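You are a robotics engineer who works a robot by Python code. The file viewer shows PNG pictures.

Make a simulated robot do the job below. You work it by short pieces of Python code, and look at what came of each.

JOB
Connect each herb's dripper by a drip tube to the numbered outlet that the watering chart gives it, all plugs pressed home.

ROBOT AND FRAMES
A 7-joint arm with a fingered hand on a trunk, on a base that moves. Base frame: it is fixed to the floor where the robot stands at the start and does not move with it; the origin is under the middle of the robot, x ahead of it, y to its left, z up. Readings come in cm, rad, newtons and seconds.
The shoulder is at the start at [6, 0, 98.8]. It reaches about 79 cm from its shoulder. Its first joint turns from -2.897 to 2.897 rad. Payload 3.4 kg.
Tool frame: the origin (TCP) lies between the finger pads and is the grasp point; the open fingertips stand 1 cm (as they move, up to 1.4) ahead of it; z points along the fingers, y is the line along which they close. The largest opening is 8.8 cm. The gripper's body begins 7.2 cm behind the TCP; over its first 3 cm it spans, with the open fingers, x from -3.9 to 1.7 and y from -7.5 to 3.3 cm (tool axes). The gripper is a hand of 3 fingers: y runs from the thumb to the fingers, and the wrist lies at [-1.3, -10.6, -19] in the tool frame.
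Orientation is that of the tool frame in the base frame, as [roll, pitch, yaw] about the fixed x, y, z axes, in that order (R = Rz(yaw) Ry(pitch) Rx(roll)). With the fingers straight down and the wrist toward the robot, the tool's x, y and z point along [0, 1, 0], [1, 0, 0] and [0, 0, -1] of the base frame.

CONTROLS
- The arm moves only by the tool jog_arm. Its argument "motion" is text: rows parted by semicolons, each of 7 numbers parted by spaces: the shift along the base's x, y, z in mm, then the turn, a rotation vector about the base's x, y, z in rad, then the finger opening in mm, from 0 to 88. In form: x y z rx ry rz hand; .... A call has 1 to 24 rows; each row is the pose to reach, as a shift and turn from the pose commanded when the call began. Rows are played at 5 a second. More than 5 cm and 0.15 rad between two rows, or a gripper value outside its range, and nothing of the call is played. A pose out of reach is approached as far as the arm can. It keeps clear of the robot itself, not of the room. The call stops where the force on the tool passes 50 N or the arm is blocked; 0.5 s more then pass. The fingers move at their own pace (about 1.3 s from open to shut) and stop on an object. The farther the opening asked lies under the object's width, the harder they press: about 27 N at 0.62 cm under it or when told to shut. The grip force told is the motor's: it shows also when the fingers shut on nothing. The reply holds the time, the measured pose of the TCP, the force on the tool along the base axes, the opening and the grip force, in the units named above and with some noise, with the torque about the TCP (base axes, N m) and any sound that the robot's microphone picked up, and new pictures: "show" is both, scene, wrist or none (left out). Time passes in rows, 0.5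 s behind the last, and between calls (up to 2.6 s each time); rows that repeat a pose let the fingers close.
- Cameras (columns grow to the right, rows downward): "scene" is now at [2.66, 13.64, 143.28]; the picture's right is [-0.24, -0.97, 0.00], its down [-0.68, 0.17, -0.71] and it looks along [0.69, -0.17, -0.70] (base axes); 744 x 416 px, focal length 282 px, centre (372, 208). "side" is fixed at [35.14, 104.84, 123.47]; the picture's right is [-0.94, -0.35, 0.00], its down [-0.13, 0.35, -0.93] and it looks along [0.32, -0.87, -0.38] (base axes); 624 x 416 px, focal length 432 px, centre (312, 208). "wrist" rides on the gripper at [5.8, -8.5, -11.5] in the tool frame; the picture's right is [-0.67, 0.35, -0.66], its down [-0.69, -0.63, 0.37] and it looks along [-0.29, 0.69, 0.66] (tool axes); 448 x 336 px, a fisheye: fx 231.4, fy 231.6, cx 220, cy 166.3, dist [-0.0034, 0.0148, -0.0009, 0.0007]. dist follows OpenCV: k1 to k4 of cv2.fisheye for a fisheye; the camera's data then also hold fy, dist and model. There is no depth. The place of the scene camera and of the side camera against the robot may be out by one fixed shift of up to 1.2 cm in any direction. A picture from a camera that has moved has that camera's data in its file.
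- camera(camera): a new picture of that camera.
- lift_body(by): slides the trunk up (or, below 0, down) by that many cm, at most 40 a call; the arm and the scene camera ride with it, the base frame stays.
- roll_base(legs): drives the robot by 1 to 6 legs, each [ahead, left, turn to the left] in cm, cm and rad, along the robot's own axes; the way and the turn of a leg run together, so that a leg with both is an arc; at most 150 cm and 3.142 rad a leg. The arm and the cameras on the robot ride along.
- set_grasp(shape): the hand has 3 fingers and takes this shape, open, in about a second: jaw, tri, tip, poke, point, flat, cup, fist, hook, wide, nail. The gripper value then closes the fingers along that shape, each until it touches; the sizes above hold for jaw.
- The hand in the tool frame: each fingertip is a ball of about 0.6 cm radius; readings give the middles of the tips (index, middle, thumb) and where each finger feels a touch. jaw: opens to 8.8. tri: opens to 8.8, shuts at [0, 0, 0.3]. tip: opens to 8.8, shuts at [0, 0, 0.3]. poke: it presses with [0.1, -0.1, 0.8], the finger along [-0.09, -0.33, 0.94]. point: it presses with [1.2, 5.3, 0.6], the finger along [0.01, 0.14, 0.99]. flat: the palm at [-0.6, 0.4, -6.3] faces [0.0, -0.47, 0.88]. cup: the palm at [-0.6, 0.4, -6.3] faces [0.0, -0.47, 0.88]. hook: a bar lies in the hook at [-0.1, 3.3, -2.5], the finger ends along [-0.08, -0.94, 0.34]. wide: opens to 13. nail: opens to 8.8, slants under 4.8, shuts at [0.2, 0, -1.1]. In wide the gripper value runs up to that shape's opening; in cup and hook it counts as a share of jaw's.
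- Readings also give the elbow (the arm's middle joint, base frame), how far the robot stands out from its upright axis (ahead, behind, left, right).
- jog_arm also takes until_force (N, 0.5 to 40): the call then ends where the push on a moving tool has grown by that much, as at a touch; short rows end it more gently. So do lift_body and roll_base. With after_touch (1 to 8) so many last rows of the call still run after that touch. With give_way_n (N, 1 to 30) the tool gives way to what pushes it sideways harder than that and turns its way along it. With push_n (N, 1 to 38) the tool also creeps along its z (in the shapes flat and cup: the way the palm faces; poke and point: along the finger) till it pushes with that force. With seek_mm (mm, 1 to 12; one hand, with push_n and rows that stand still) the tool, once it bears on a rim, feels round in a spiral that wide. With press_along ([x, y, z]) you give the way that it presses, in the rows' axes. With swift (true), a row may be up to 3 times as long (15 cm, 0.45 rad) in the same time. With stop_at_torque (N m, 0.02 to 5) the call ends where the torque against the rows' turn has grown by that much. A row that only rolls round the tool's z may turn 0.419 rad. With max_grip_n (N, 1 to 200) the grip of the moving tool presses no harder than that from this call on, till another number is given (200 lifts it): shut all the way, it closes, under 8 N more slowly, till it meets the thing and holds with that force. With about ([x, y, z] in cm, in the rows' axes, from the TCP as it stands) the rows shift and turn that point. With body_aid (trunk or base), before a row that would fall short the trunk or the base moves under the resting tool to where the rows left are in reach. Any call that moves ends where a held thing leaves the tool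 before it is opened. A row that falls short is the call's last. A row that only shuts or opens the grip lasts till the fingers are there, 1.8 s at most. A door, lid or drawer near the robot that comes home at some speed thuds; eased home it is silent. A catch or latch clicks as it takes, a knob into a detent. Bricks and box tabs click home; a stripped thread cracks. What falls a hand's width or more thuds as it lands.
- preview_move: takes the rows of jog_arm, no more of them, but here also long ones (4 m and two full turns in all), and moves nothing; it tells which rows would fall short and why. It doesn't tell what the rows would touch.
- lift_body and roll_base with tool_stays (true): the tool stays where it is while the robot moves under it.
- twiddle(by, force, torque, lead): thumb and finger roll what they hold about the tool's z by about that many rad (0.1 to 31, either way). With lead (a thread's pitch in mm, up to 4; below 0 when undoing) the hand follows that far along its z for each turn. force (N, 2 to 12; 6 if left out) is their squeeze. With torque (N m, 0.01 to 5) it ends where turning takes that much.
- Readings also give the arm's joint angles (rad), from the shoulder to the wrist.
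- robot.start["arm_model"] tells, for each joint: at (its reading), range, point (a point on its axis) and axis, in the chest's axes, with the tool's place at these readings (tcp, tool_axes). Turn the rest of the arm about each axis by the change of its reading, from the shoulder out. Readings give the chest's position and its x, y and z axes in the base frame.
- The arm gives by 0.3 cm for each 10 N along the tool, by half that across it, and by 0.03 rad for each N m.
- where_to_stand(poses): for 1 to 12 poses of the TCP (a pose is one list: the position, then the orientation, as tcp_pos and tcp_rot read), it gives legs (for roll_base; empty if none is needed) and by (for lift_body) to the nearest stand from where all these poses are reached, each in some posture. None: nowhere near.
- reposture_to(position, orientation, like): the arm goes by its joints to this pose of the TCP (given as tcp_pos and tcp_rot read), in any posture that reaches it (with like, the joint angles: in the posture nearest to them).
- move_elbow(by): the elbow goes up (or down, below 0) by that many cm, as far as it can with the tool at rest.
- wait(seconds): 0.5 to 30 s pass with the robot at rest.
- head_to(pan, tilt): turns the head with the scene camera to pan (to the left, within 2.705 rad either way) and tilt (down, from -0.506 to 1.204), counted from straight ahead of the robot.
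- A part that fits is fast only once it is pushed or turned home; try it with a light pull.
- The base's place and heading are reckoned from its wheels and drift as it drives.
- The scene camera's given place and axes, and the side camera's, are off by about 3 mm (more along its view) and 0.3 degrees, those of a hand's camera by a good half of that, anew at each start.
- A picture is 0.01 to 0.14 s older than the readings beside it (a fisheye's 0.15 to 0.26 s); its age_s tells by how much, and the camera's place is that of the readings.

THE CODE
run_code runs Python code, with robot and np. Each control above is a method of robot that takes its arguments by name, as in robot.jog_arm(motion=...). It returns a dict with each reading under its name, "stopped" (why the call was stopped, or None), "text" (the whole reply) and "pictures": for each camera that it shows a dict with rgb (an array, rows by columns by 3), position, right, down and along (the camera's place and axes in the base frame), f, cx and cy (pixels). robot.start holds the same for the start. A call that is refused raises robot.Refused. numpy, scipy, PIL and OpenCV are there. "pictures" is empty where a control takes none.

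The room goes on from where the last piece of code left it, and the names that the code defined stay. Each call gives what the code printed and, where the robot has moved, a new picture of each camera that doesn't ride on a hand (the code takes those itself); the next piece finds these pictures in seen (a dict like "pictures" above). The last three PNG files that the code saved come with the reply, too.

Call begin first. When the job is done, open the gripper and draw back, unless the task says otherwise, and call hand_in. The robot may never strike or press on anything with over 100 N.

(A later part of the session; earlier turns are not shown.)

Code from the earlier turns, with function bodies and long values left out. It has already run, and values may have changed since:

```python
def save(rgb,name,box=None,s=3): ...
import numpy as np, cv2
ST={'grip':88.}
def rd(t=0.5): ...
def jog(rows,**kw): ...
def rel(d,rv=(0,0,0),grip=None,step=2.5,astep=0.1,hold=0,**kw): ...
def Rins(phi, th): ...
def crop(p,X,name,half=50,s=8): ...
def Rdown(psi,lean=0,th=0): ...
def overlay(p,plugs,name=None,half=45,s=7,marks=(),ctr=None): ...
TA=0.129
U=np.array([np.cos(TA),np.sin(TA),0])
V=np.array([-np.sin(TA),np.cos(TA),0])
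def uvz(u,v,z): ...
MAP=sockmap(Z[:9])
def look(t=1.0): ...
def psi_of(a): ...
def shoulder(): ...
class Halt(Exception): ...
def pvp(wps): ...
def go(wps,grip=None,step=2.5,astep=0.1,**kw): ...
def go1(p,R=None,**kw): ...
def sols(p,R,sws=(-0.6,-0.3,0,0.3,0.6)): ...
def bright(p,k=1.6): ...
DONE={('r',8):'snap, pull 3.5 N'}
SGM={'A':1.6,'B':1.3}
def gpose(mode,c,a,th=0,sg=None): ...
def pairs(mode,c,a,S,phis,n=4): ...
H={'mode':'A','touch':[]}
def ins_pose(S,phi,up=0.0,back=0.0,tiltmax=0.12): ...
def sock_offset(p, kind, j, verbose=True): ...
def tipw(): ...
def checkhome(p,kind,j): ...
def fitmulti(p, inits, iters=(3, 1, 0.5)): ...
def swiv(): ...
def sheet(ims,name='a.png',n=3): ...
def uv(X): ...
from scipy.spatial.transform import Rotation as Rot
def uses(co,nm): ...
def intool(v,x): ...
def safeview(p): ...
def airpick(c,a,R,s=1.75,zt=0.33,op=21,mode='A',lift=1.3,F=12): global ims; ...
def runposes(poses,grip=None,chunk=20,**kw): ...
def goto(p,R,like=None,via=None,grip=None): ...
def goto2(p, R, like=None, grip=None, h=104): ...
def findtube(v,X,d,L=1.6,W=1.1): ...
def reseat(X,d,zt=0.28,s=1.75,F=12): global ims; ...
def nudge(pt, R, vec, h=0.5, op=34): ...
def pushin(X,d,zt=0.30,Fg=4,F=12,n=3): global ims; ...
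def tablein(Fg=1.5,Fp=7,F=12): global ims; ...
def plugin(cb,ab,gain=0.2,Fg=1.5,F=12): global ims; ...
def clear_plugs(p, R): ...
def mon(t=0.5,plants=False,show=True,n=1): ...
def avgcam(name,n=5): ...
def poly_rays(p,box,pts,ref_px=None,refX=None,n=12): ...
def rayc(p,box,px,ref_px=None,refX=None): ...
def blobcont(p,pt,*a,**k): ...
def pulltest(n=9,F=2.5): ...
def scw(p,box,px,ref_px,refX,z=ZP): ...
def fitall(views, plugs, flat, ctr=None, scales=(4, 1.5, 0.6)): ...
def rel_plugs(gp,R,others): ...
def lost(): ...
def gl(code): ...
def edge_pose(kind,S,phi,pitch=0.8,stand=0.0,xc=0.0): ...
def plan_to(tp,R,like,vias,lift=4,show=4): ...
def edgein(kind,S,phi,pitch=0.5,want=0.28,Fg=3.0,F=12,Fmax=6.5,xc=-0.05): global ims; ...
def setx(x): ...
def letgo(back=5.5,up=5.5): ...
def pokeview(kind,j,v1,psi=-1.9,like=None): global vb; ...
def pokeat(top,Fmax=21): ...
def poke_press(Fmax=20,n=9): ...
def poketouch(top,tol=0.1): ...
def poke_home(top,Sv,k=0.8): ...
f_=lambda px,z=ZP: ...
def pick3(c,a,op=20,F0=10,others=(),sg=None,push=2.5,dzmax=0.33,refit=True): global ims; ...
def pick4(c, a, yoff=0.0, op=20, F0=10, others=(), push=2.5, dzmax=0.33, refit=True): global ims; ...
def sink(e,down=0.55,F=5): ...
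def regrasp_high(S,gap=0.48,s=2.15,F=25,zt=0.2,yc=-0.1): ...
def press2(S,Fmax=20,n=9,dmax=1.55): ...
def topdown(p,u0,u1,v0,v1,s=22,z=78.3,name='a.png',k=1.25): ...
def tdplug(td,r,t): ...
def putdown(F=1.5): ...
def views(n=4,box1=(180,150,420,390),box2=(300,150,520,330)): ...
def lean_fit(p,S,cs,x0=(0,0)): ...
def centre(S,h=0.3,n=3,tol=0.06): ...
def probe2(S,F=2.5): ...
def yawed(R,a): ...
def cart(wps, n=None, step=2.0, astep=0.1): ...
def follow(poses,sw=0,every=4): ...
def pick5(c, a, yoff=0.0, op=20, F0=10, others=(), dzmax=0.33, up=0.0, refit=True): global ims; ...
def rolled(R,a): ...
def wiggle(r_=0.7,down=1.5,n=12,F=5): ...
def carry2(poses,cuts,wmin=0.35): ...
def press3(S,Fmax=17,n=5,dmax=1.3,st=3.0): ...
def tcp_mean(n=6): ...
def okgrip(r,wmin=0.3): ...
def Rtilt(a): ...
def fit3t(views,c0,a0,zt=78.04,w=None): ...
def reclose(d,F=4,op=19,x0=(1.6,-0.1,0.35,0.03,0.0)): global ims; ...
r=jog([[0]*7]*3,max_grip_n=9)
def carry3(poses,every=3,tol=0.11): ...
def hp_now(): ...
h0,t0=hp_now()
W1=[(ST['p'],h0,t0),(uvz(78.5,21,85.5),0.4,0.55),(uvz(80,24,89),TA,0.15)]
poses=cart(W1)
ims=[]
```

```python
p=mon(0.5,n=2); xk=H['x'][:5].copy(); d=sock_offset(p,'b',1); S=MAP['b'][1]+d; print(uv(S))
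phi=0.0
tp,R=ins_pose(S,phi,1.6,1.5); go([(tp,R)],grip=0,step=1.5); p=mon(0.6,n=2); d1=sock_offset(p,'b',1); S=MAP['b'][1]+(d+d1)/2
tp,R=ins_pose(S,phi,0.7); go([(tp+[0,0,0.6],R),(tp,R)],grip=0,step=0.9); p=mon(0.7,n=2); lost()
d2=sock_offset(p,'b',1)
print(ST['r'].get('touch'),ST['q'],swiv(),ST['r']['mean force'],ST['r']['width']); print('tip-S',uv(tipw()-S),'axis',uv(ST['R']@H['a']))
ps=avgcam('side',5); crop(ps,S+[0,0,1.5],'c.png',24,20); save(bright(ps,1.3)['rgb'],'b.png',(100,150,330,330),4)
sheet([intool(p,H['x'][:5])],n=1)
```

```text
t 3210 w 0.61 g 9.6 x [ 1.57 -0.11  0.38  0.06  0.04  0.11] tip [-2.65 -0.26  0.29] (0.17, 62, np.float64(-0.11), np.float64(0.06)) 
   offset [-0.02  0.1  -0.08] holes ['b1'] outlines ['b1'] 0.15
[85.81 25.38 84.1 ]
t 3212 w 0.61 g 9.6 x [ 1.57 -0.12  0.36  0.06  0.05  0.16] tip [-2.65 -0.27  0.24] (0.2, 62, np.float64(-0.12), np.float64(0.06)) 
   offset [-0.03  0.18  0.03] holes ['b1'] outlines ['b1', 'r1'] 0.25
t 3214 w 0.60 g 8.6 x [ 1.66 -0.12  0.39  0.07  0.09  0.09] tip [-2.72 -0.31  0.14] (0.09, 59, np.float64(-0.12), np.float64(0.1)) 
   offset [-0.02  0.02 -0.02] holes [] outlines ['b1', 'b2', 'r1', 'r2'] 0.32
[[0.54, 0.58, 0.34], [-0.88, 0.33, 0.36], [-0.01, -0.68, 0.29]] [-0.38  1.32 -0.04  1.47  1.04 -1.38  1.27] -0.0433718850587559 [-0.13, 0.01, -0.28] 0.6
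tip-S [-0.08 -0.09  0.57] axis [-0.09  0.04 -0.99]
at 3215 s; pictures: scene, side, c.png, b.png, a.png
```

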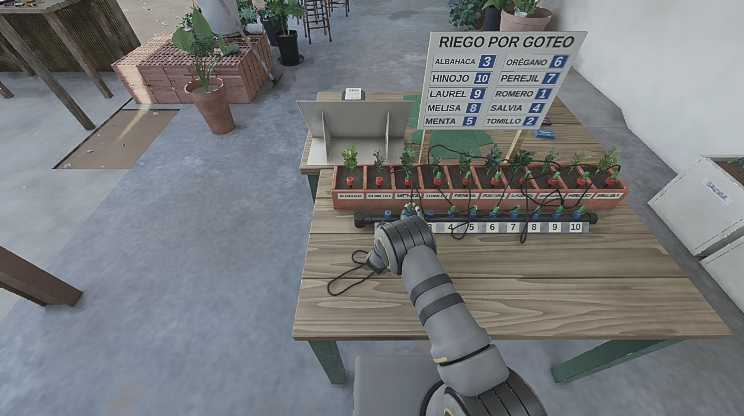

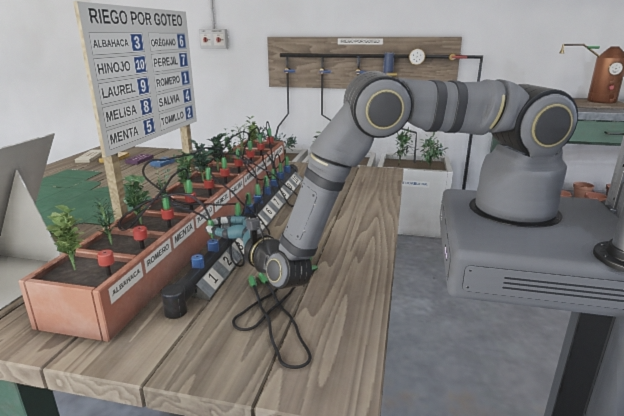

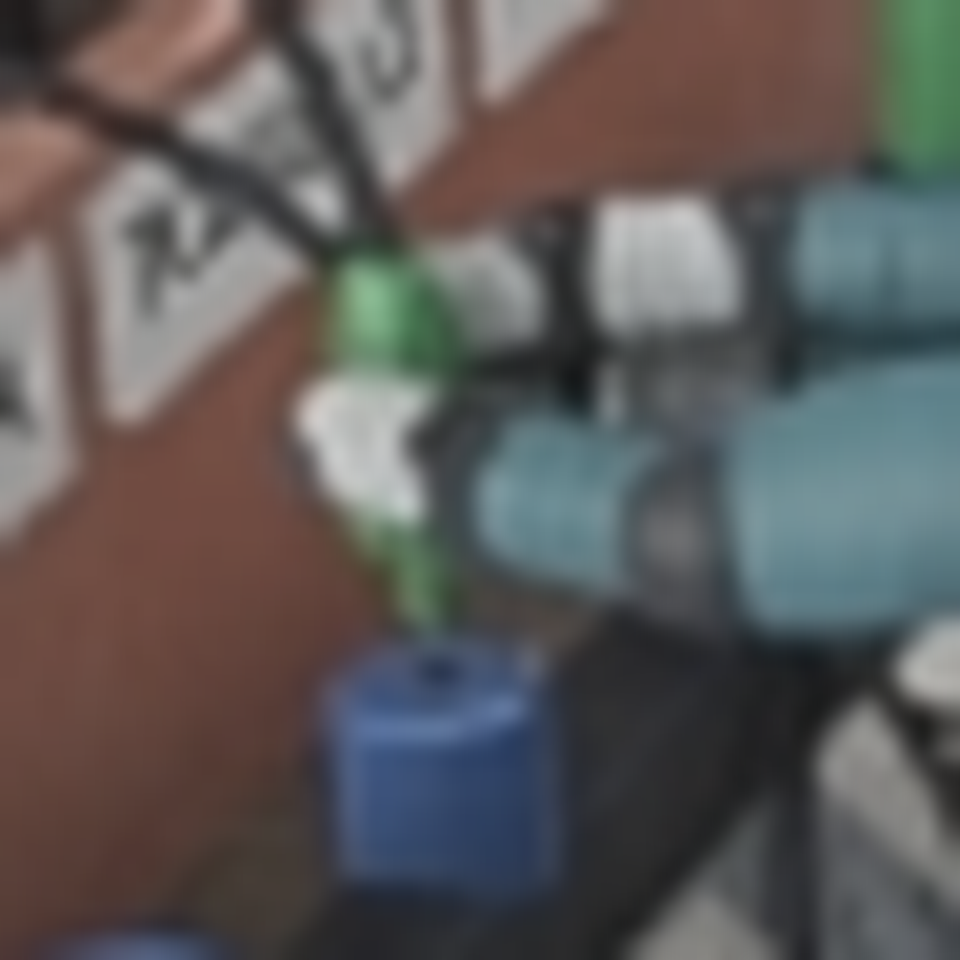

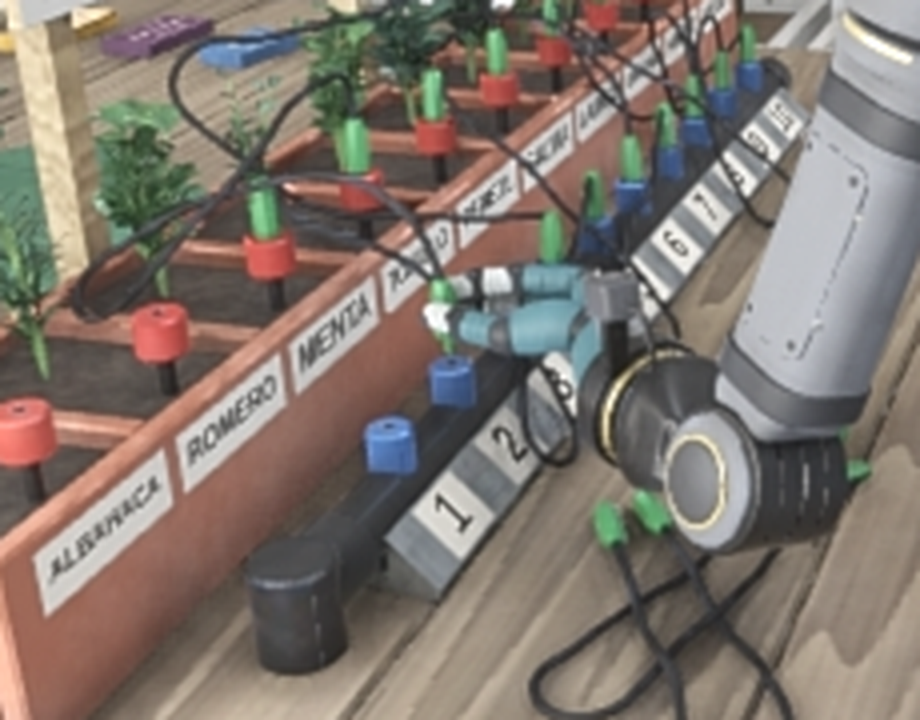

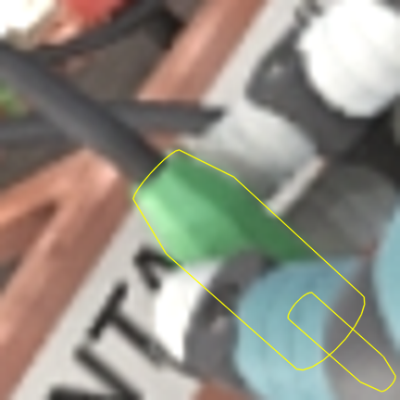

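```python
H['snap']=False; S=S-V*0.22-U*0.08; H['S']=S
e=S-tipw(); rel([e[0],e[1],0]); look(0.6); print(uv(tipw()-S))
dep,p=probe2(S)
print(ST['r'].get('touch'),uv(tipw()-S))
ps=avgcam('side',5); crop(ps,S+[0,0,1.5],'c.png',24,20)
sheet([intool(p,H['x'][:5])],n=1)
```

```text
[-0.04  0.03  0.6 ]
probe2 tip-S [ 0.1   0.19 -0.28] F [0.43, -0.76, 0.32] w 0.76 stopped
[[0.41, 0.5, 0.25], [-1.01, 0.41, 0.33], [0.03, -0.71, 0.32]] [ 0.12  0.17 -0.28]
at 3220 s; pictures: scene, side, c.png, a.png
```

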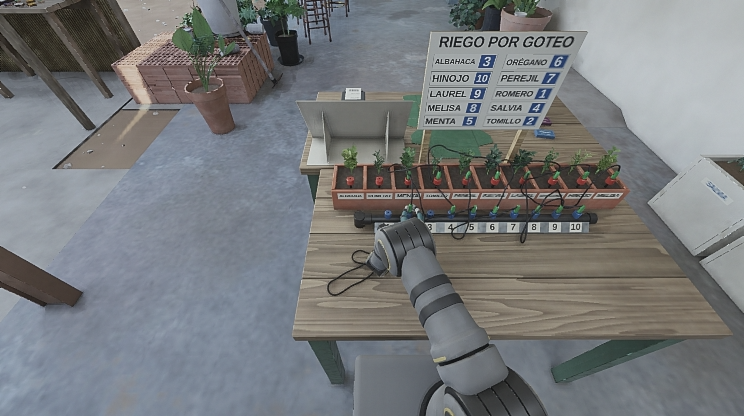

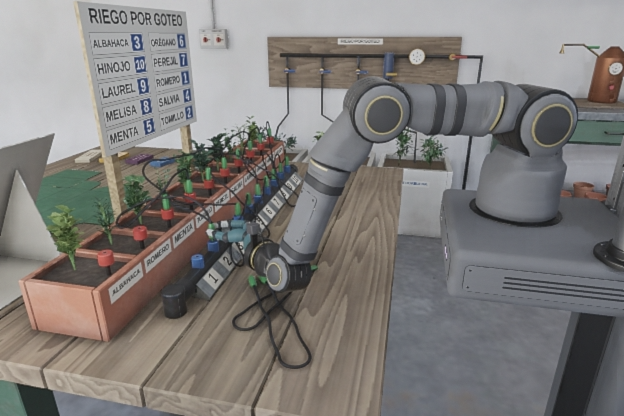

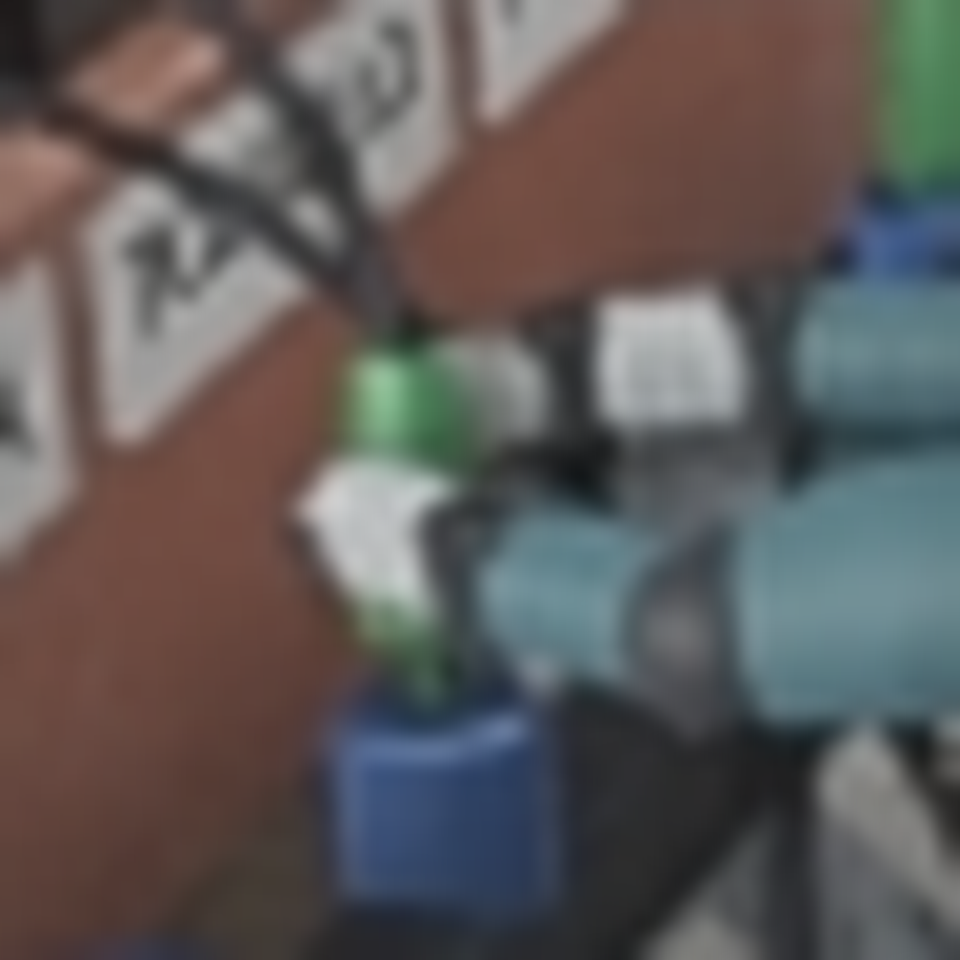

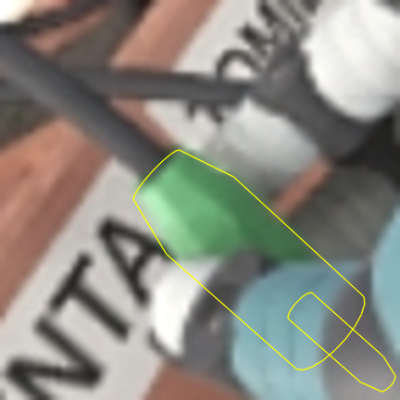

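```python
p=sink(-V*0.12+U*0.0,down=0.5,F=5)
print(ST['r'].get('touch'))
if ST['r']['mean force'][2]<5.5:
    f=np.array(ST['r']['mean force']); p=sink(np.r_[f[:2]*0.05,0],down=0.25,F=3); print(ST['r'].get('touch'))
print(uv(tipw()-S))
ps=avgcam('side',5); crop(ps,S+[0,0,1.5],'c.png',24,20)
xs=H['x'][:5].copy(); mon(0.5,n=2); sheet([intool(p,xs),intool(p,H['x'][:5])],n=2)
```

```text
sink False [0.71, 0.25, 4.55] [0.02, -0.03, 0.02] 0.81 depth 0.71
[[0.5, 0.49, 0.3], [-0.9, 0.44, 0.15], [-0.03, -0.71, 0.25]]
sink False [0.16, 0.63, 7.86] [0.05, -0.06, -0.01] 0.81 depth 0.77
[[0.51, 0.49, 0.28], [-0.93, 0.45, 0.24], [0.02, -0.8, 0.27]]
[ 0.21 -0.04 -0.77]
t 3225 w 0.74 g 8.4 x [ 1.5  -0.13  0.34  0.08  0.04  0.04] tip [-2.57 -0.33  0.23] (0.22, 63, np.float64(-0.14), np.float64(0.08))
at 3225 s; pictures: scene, side, c.png, a.png
```

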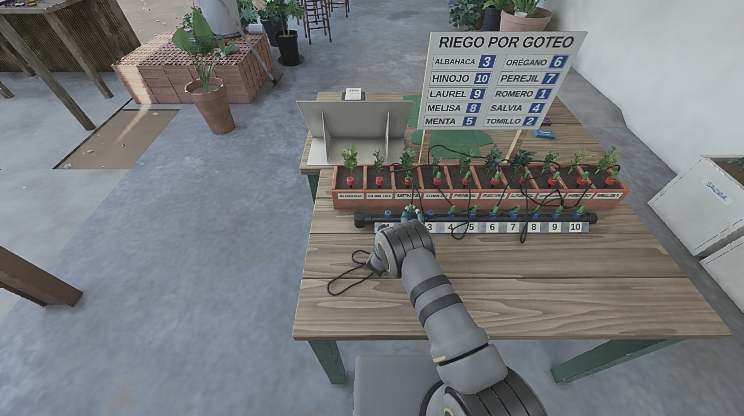

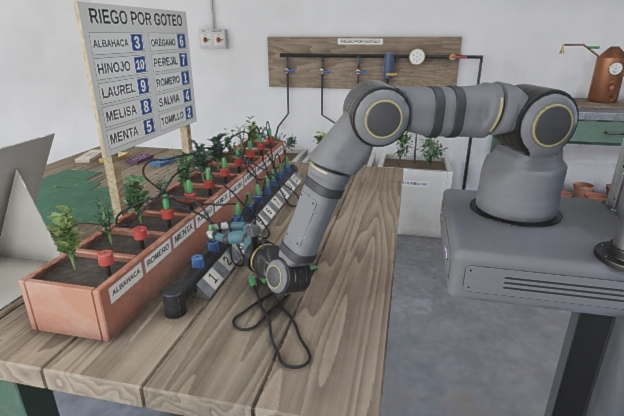

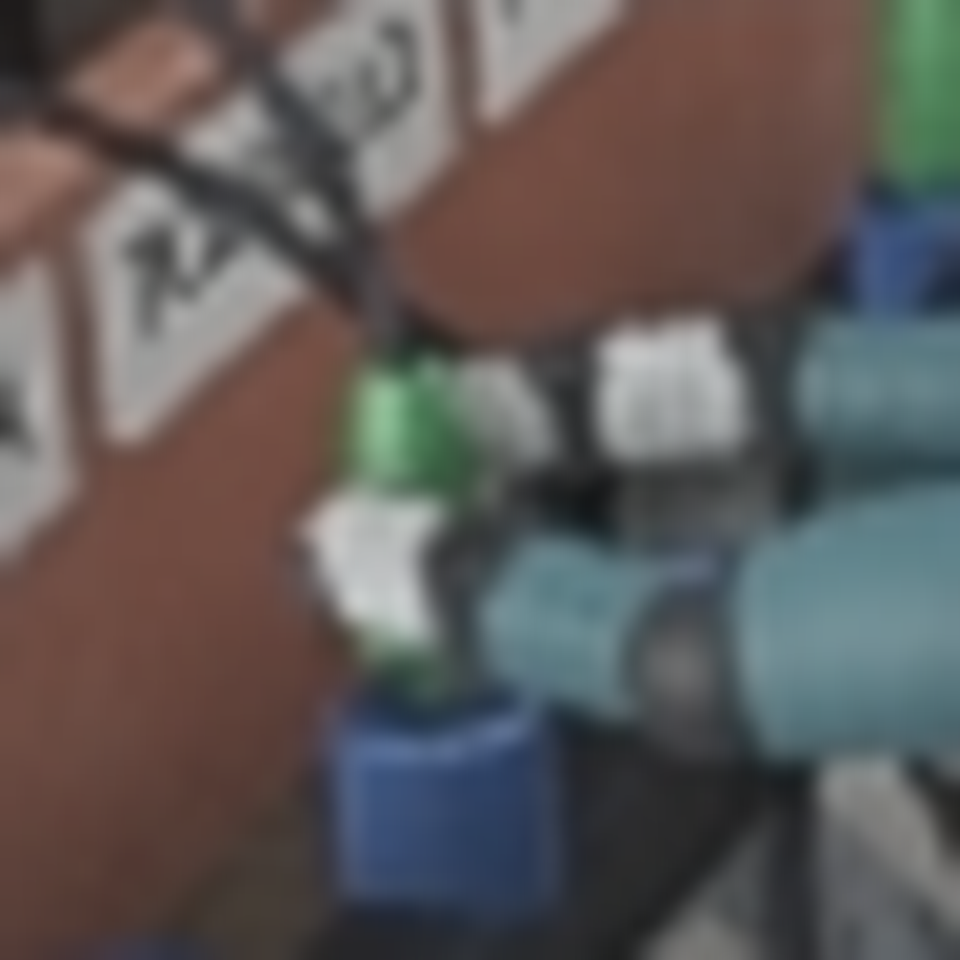

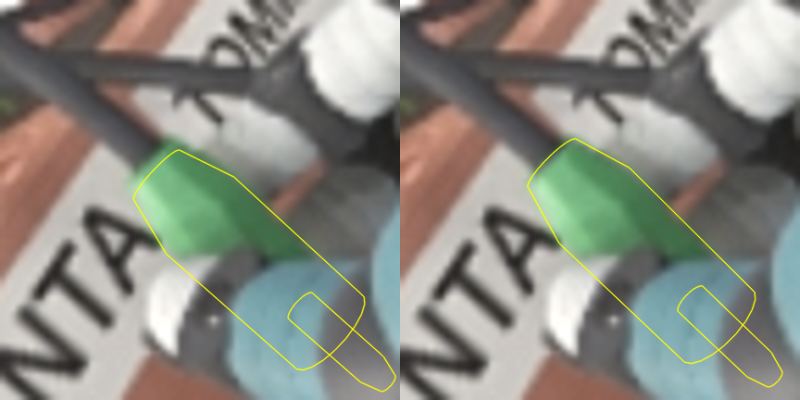

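```python
def regrasp_rel(s_new=2.1,op=20,dz=0.0):
    x=H['x'][:5].copy(); fz=max(0,ST['r']['mean force'][2]-1.5)
    jog([[0,0,fz*0.35,0,0,0,0],[0,0,fz*0.6,0,0,0,0],[0,0,fz*0.6,0,0,0,0]]); rr=rd(0.5); print('unloaded',rr['mean force'])
    jog([[0,0,0,0,0,0,op]]*3)
    e=ST['R']@np.array([s_new-x[0],0,dz])*10
    jog([[*(e*0.5),0,0,0,op],[*e,0,0,0,op],[*e,0,0,0,op]]); p=look(0.8); print(ST['r'].get('touch'))
    H.update(touch=[]); setx([s_new,-0.1,x[2]-dz,0.0,0.0]); return p
p=regrasp_rel(2.05)
ps=avgcam('side',5); crop(ps,S+[0,0,1.5],'c.png',24,20)
sheet([intool(p,[2.1,-0.1,0.33,0,0])],n=1)
```

```text
unloaded [-0.64, 0.49, 3.47]
None
at 3230 s; pictures: scene, side, c.png, a.png
```

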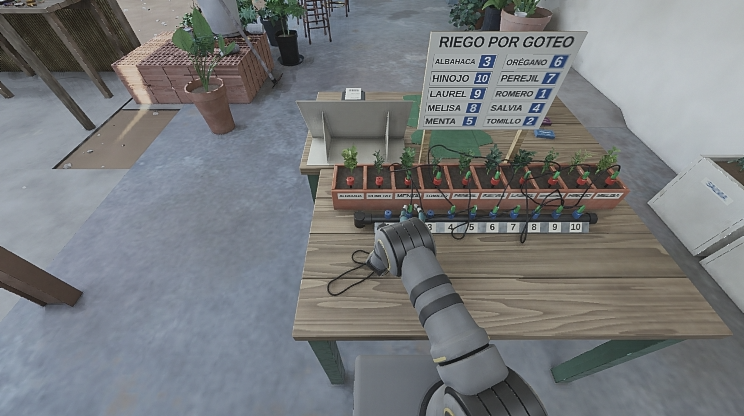

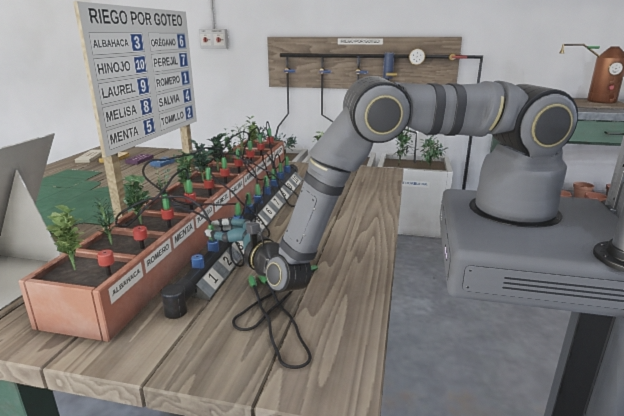

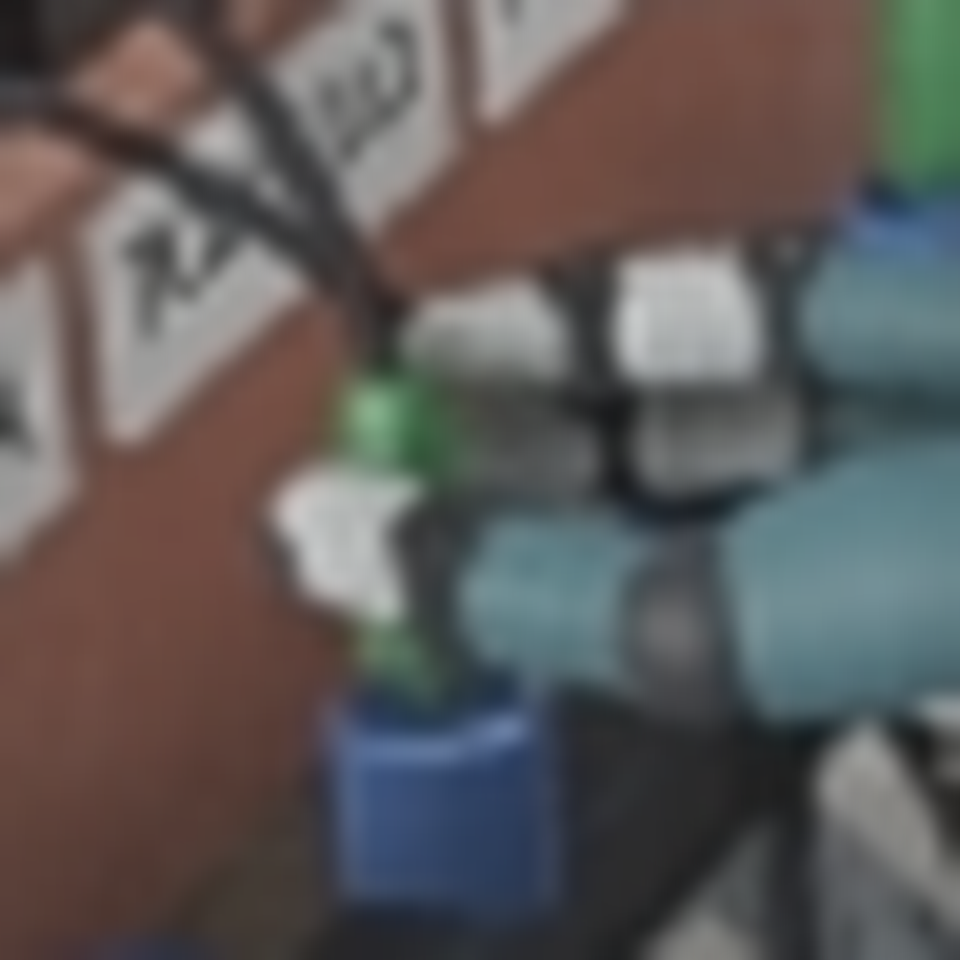

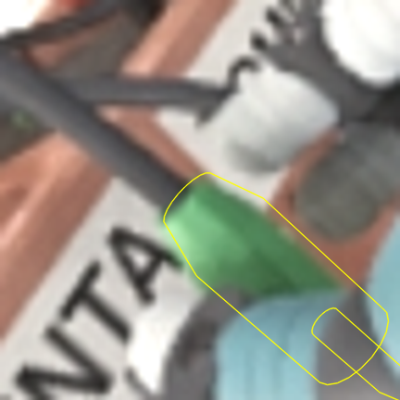

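```python
def close_light(d=(0,0,0),F=6,op=20):
    global ims
    e=ST['R']@np.array(d)*10
    if np.linalg.norm(e)>0: jog([[*e,0,0,0,op]]*3)
    r=jog([[0]*7]*5,max_grip_n=F); H.update(touch=[],x=np.array([2.1,-0.12,0.35,0.0,0.0,0.0])); ims=[]
    p=mon(0.5,n=2); print(ST['r']['width'],ST['r']['grip_force'],ST['r'].get('touch'),ST['r']['mean force']); return p
p=close_light((0,0,0.08)); sheet(ims+[intool(p,[2.1,-0.1,0.33,0,0])],n=2)
```

```text
t 3233 w 0.23 g 5.6 x [ 2.08 -0.44  0.31 -0.01  0.06  0.08] tip [-3.15 -0.4   0.14] (0.44, 50, np.float64(-0.45), np.float64(-0.06)) 
0.23 5.6 [[0.39, 0.1, 0.45], [-0.89, 0.15, 0.25], [0.01, -1.06, 0.34]] [0.01, -0.07, 0.75]
at 3233 s; pictures: scene, side, a.png
```

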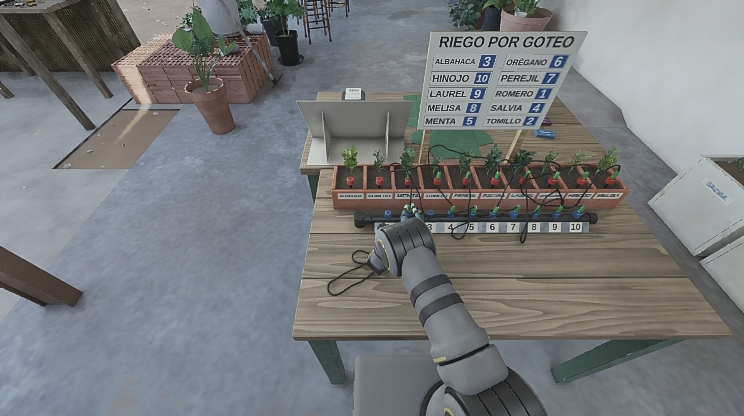

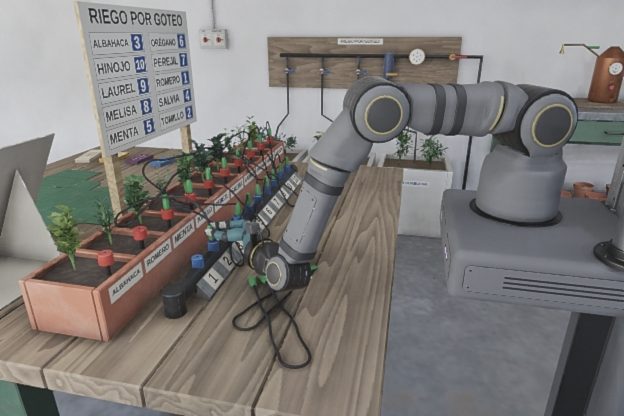

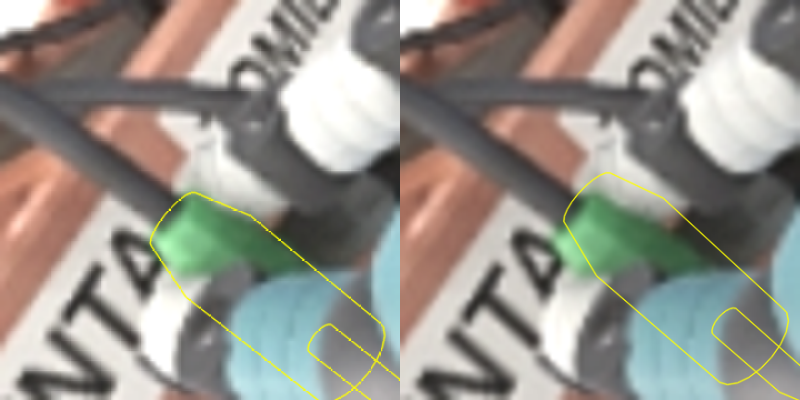

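```python
jog([[0,0,0,0,0,0,20]]*3)
p=close_light((0,-0.25,0.03)); sheet(ims+[intool(p,[2.1,-0.1,0.33,0,0])],n=2)
ps=avgcam('side',5); crop(ps,S+[0,0,1.5],'c.png',24,20)
```

```text
t 3238 w 0.56 g 6.1 x [ 2.09 -0.1   0.32  0.01  0.06  0.05] tip [-3.17 -0.13  0.15] (0.34, 54, np.float64(-0.11), np.float64(0.0)) 
0.56 6.1 [[0.4, 0.46, 0.39], [-0.9, 0.41, 0.2], [0.03, -0.64, 0.29]] [-0.46, 0.09, 0.92]
at 3238 s; pictures: scene, side, a.png, c.png
```

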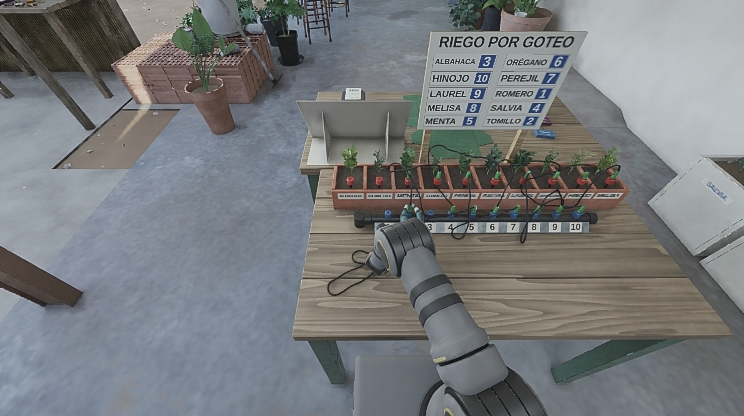

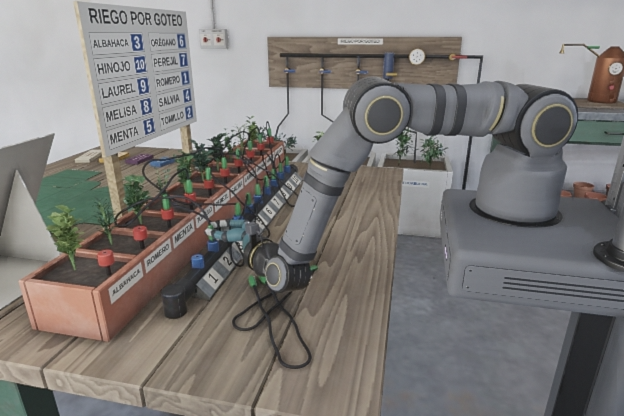

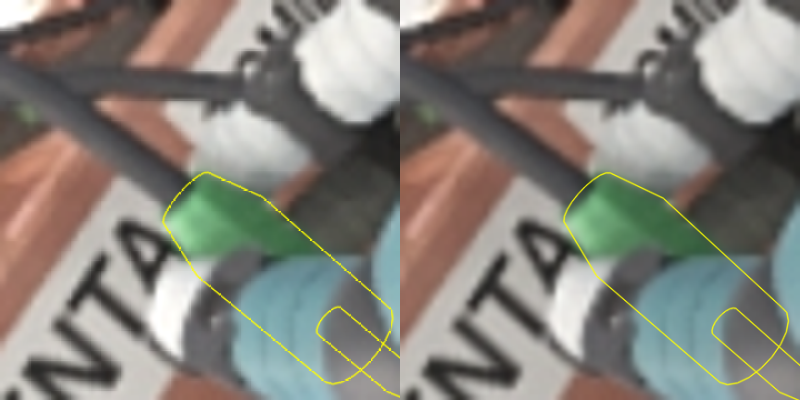

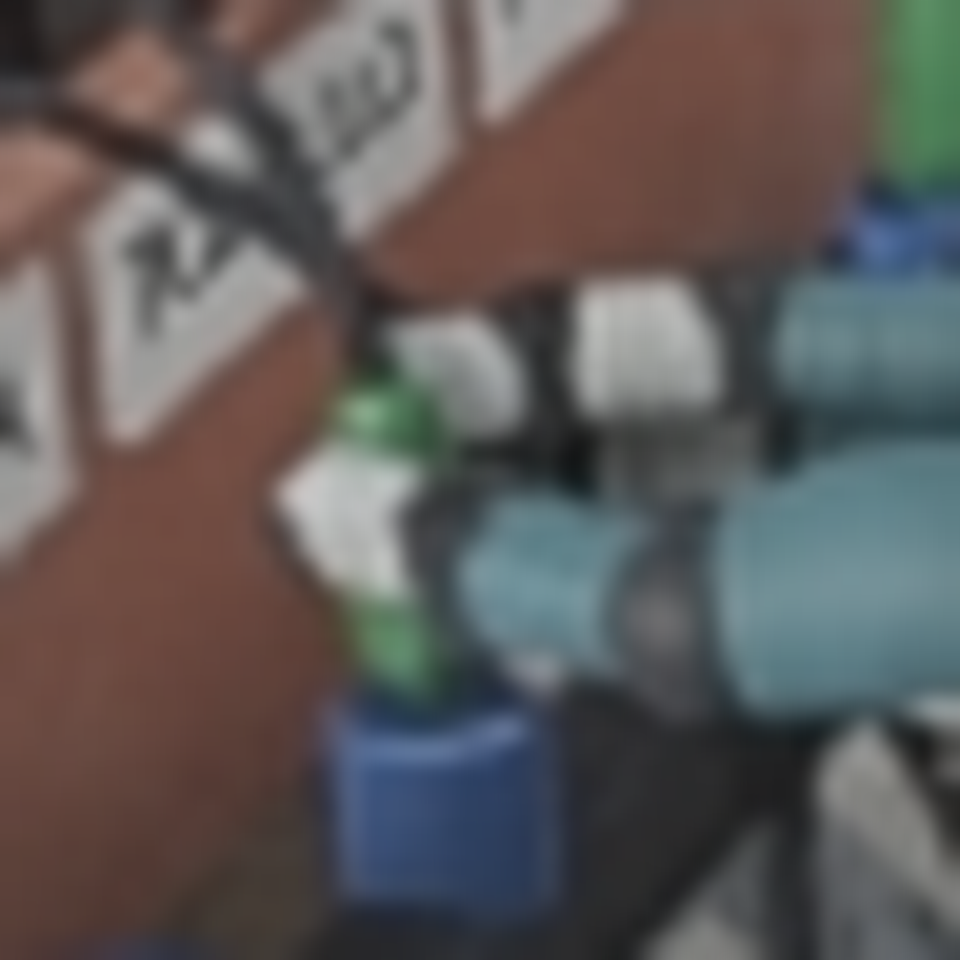

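```python
def firm_press(S,pull=np.zeros(3)):
    r=jog([[0]*7]*3,max_grip_n=22); rr=rd(0.5); print(rr['width'],rr['grip_force'],rr.get('touch'),rr['mean force'])
    if not okgrip(rr,0.15): return False
    if np.linalg.norm(pull)>0: jog([[pull[0]*5,pull[1]*5,-1,0,0,0,0],[pull[0]*10,pull[1]*10,-2,0,0,0,0]]); rr=rd(0.5); print('pulled',rr['mean force'],rr.get('touch'))
    ok=press3(S,Fmax=19,n=7,dmax=1.5); print('snap',ok); return ok
ok=firm_press(S,-U*0.12-V*0.08)
p=look(0.5)
ps=avgcam('side',5); crop(ps,S+[0,0,1.5],'c.png',24,20); sheet([intool(p,H['x'][:5])],n=1)
```

```text
0.49 22.2 [[0.5, 0.45, 0.36], [-0.78, 0.47, 0.28], [0.0, -0.69, 0.17]] [0.78, 0.7, 0.12]
pulled [1.38, 1.15, 3.82] [[0.54, 0.39, 0.34], [-0.82, 0.52, 0.32], [-0.06, -0.74, 0.11]]
  press [0.97 0.5  7.1 ] depth 0.71 0.49 [[0.49, 0.46, 0.46], [-0.84, 0.53, 0.23], [0.13, -0.67, 0.16]]
  press [1.51 0.19 9.62] depth 0.83 0.49 [[0.51, 0.57, 0.39], [-0.8, 0.59, 0.39], [0.07, -0.72, 0.22]]
   ** heard snap 3244.3
  press [ 0.31 -0.46  8.84] depth 1.17 0.49 [[0.5, 0.38, 0.39], [-0.8, 0.5, 0.33], [0.11, -0.83, 0.15]]
snap True
at 3245 s; pictures: scene, side, c.png, a.png
```

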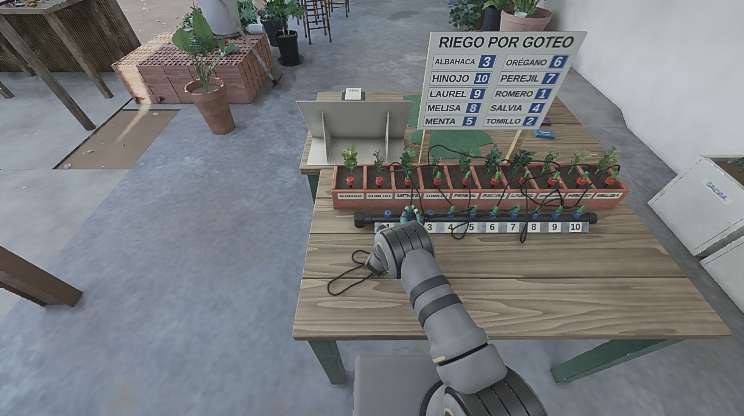

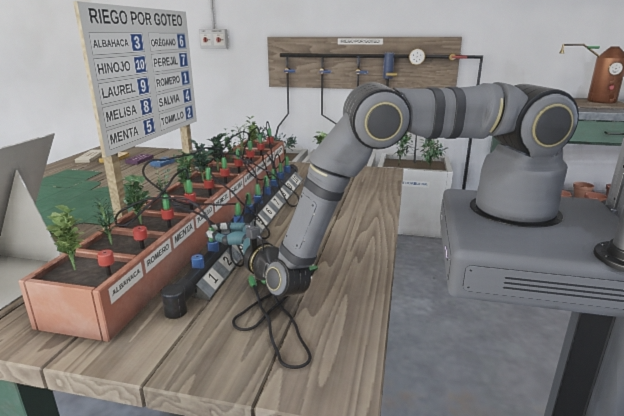

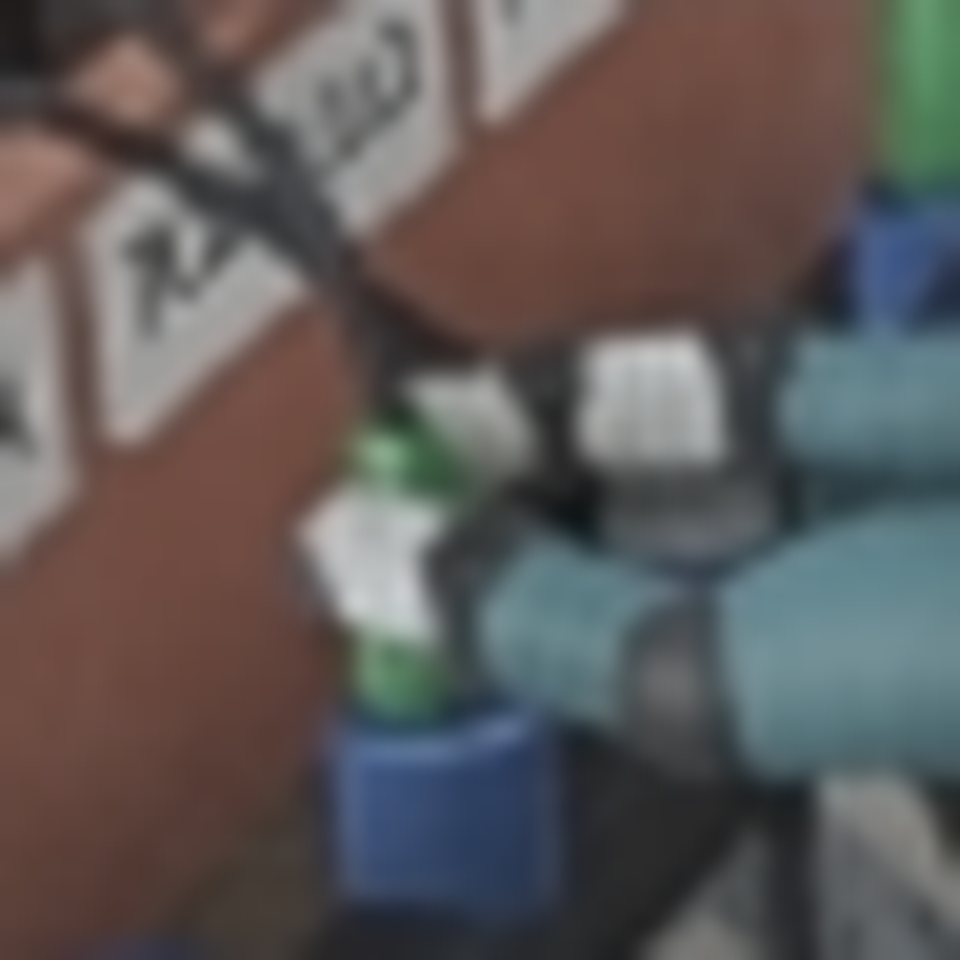

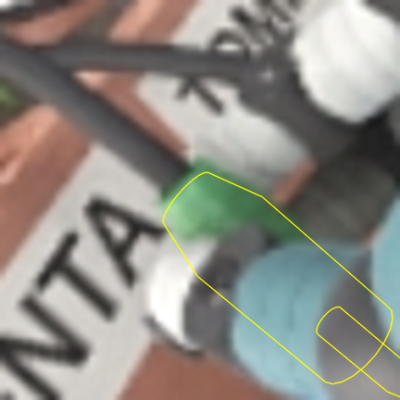

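```python
p=letgo(back=5.5,up=6); im=checkhome(p,'b',1); DONE[('b',1)]=True
sheet([im],n=1,name='c.png')
rel([0,0,6]-U*2)
R=Rdown(-1.6,0.2); tp=uvz(72,25,96)
print(sols(tp,R,(0,)))
v1=goto2(tp,R,like=(0,-0.4,0),grip=22); print(ST['q'],swiv())
td=topdown(v1,54,84,12,56,s=24)
save(bright(v1,1.3)['rgb'],'b.png',None,2)
```

```text
gap of b 1 = 0.04
[(array([-0.07,  0.29, -0.  ,  2.  , -0.23,  0.42,  0.4 ]), 0, np.float64(0.5628966355803482))]
joint path: lowest z, farthest u (np.float64(97.4), np.float64(87.2))
q [-0.09  0.29 -0.03  2.01 -0.21  0.41  0.4 ]
[-0.09  0.29 -0.03  2.01 -0.21  0.41  0.4 ] -0.00875634949052313
at 3260 s; pictures: scene, side, c.png, a.png, b.png
```

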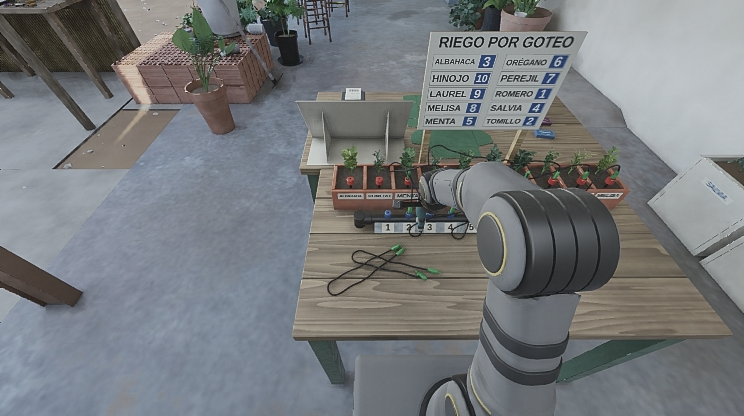

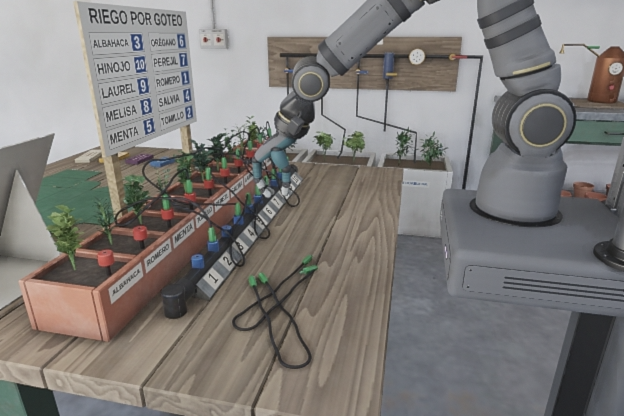

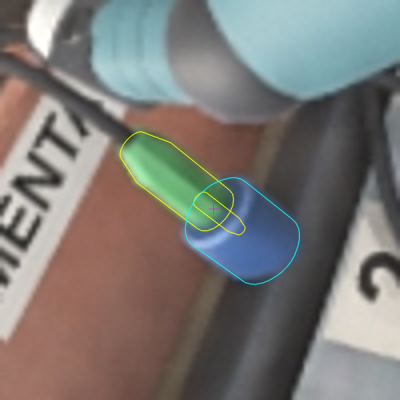

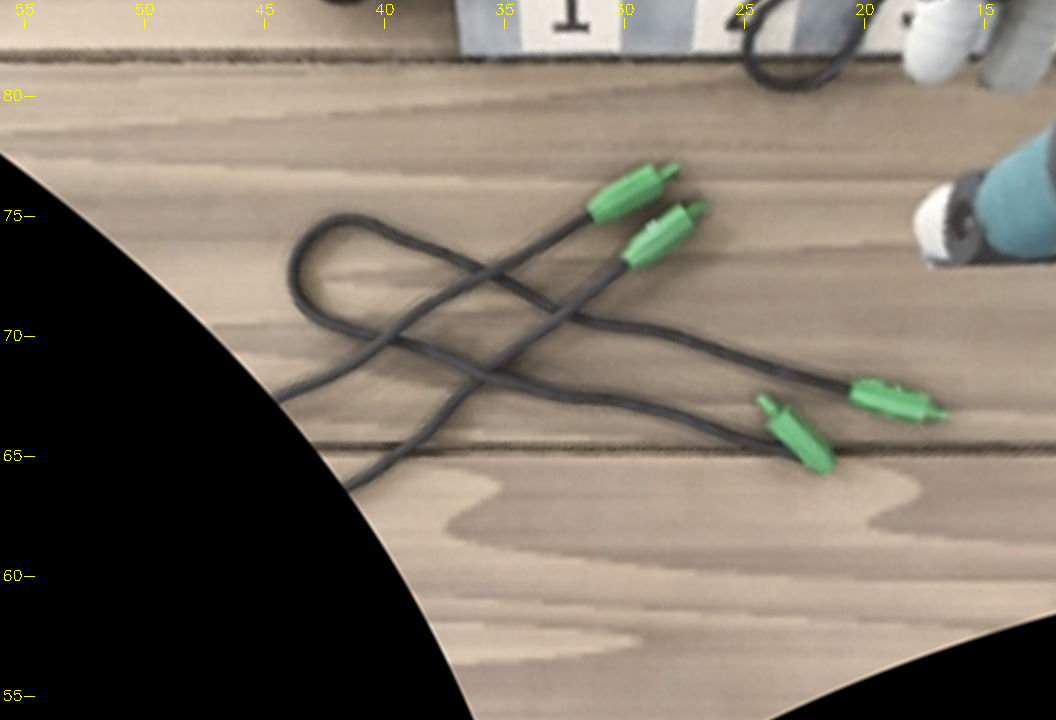

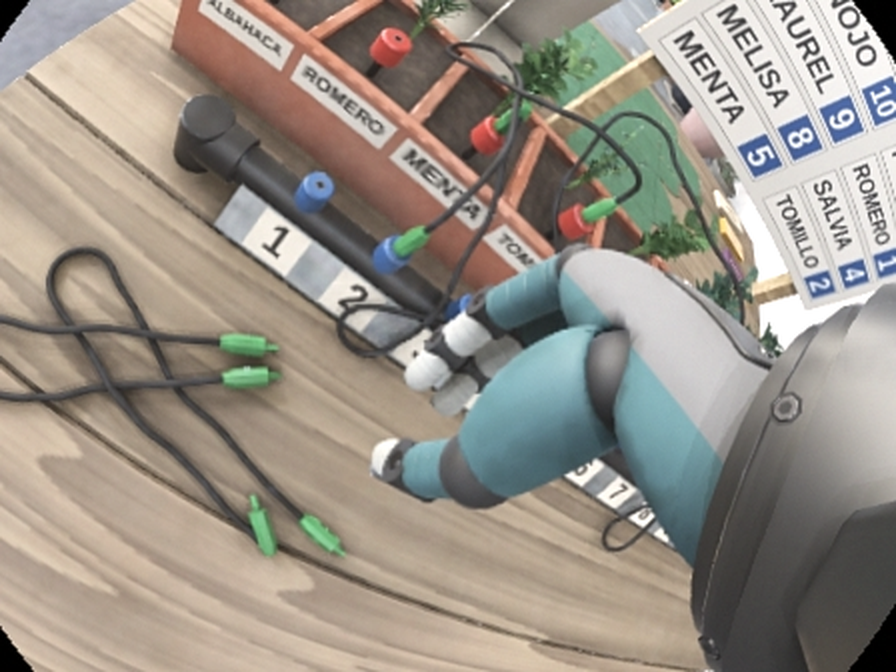

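```python
A=tdplug(td,(592,213),(681,166)); B=tdplug(td,(628,261),(706,203)); TB=tdplug(td,(850,391),(950,416)); TF=tdplug(td,(830,468),(760,394))
A,B,TB,TF=fitmulti(v1,[A,B,TB,TF])
for n_,(c_,a_) in zip('A B TB TF'.split(),(A,B,TB,TF)): print(n_,uv(c_),round(psi_of(a_)-TA,2))
c,a=A; m=c-a*1.6; print('gap to B',np.linalg.norm(np.cross(m-B[0],B[1])))
S=MAP['r'][0]; print(uv(S),shoulder() if callable(shoulder) else '')
o=pairs('A',c,a,S,[0.5,0.6,0.4],n=5)
```

```text
multi [([72.31, 38.01], -0.94), ([70.87, 36.59], -0.79), ([64.24, 25.91], -1.71), ([63.23, 31.75], 0.9)] 0.17
A [76.47 28.75 78.57] -1.06
B [74.86 27.53 78.57] -0.91
TB [66.96 17.74 78.57] -1.84
TF [66.67 23.66 78.57] 0.78
gap to B 2.2609534763129053
[95.31 44.85 90.48] [ 25.98  25.95 110.84]
A 2.13 phi 0.5 g [-0.04  0.88  0.    1.84 -1.03 -0.32  0.63] 0 i [-0.47  1.39  0.    1.    0.77 -0.98  1.08]
A 2.16 phi 0.5 g [-0.41  0.94 -0.41  1.84 -1.07 -0.55  0.93] -0.35 i [-0.47  1.39  0.    1.    0.77 -0.98  1.08]
A 2.22 phi 0.6 g [-0.04  0.88  0.    1.84 -1.03 -0.32  0.63] 0 i [-0.43  1.36  0.    1.07  0.6  -0.95  1.19]
A 2.25 phi 0.6 g [-0.41  0.94 -0.41  1.84 -1.07 -0.55  0.93] -0.35 i [-0.43  1.36  0.    1.07  0.6  -0.95  1.19]
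A 2.33 phi 0.4 g [-0.04  0.88  0.    1.84 -1.03 -0.32  0.63] 0 i [-0.51  1.45  0.    0.89  0.93 -1.01  0.95]
wd grasp 40.3 38.2 ins [53.9, 53.1, 54.9]
at 3260 s; pictures: none, as the robot has not moved
```

```python
SGM['A']=1.62
def pick6(c,a,yoff=0.0,op=20,others=(),dzmax=0.36,refit=True):
    # down to the table, light close; no lift
    global ims
    gp,R=gpose('A',c,a); c0,a0=c.copy(),a.copy()
    go1(gp+R[:,1]*yoff+[0,0,1.3],R,grip=op,step=1.5); p=look()
    if refit:
        c1,a1=fitmulti(p,[(c,a)]+list(others),iters=(2,1,0.5))[0]; e=c1-c0
        if np.linalg.norm(e)>0.6 or abs(psi_of(a1)-psi_of(a0))>0.15: ims=[overlay(bright(p,1.3),[(c1,a1)],half=50,s=6)]; sheet(ims,n=1); raise Halt('refit differs')
        c=c0+(e-a0*(e@a0)*0.5)*0.7
    gp,R=gpose('A',c,a); d=gp+R[:,1]*yoff-ST['p']; rv=Rot.from_matrix(R@ST['R'].T).as_rotvec()
    r=jog([[d[0]*10,d[1]*10,-2,*rv,op]]*2+[[d[0]*10,d[1]*10,-2-0.8*(i+1),*rv,op] for i in range(21)],until_force=2.5); t1=r.get('touch')
    p=look(0.5); dz=ST['p'][2]-gp[2]; t2=ST['r'].get('touch')
    ont=lambda: any(x is not None and x[2]>0.85 for t in (t1,t2) if t for x in t)
    if not ont() or dz>dzmax:
        r=jog([[0,0,0,0,0,0,op]]*4,push_n=2.5); t1=r.get('touch'); p=look(0.5); dz=ST['p'][2]-gp[2]; t2=ST['r'].get('touch')
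    c_t=(c-p['tp'])@p['tR']; print('down dz %.2f'%dz,'tool',c_t,ST['r']['mean force'],t1,t2); ims=[overlay(bright(p,1.4),[(c,a)]+list(others),half=36,s=5,ctr=p['tp']+p['tR']@[0.6,0,0.3])]
    if dz>dzmax or not ont(): sheet(ims,n=1); raise Halt('fingers stand on something')
    if abs(c_t[1])>0.25:
        e=R[:,1]*(c_t[1]+0.05)*10; jog([[0,0,0.5,0,0,0,op],[e[0]/2,e[1]/2,0.5,0,0,0,op],[e[0],e[1],0.5,0,0,0,op],[e[0],e[1],0,0,0,0,op]]); p=look(0.5); c_t=(c-p['tp'])@p['tR']; print('slid',c_t,ST['r']['mean force'],ST['r'].get('touch'))
    r=jog([[0]*7]*5,max_grip_n=4); print('shut',r['width'],r['grip_force'],r.get('touch'),r['stopped'],'dz %.2f'%(ST['p'][2]-gp[2]))
    H.update(mode='A',touch=[],x=np.array([abs(c_t[0]),-0.12,0.4,0.04,0.0]),snap=False)
    for i in range(2): mon(0.6,n=2); print(ST['r'].get('touch'),ST['r']['mean force'])
    return c,a
gp,R=gpose('A',c,a)
v=goto2(gp+a*1.5+[0,0,4.5],R,like=(-1.03,-0.32,0.63),grip=20); print(ST['q'],swiv())
A,B=fitmulti(v,[A,B])
sheet([overlay(bright(v,1.3),[A,B],half=50,s=6)],n=1)
```

```text
joint path: lowest z, farthest u (np.float64(102.8), np.float64(89.1))
q [ 0.5   0.86  0.58  1.86 -2.1   0.02  1.37]
[ 0.5   0.86  0.58  1.86 -2.1   0.02  1.37] 0.4414352340749293
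multi [([72.35, 38.06], -0.94), ([70.99, 36.62], -0.8)] 0.13
at 3267 s; pictures: scene, side, a.png
```

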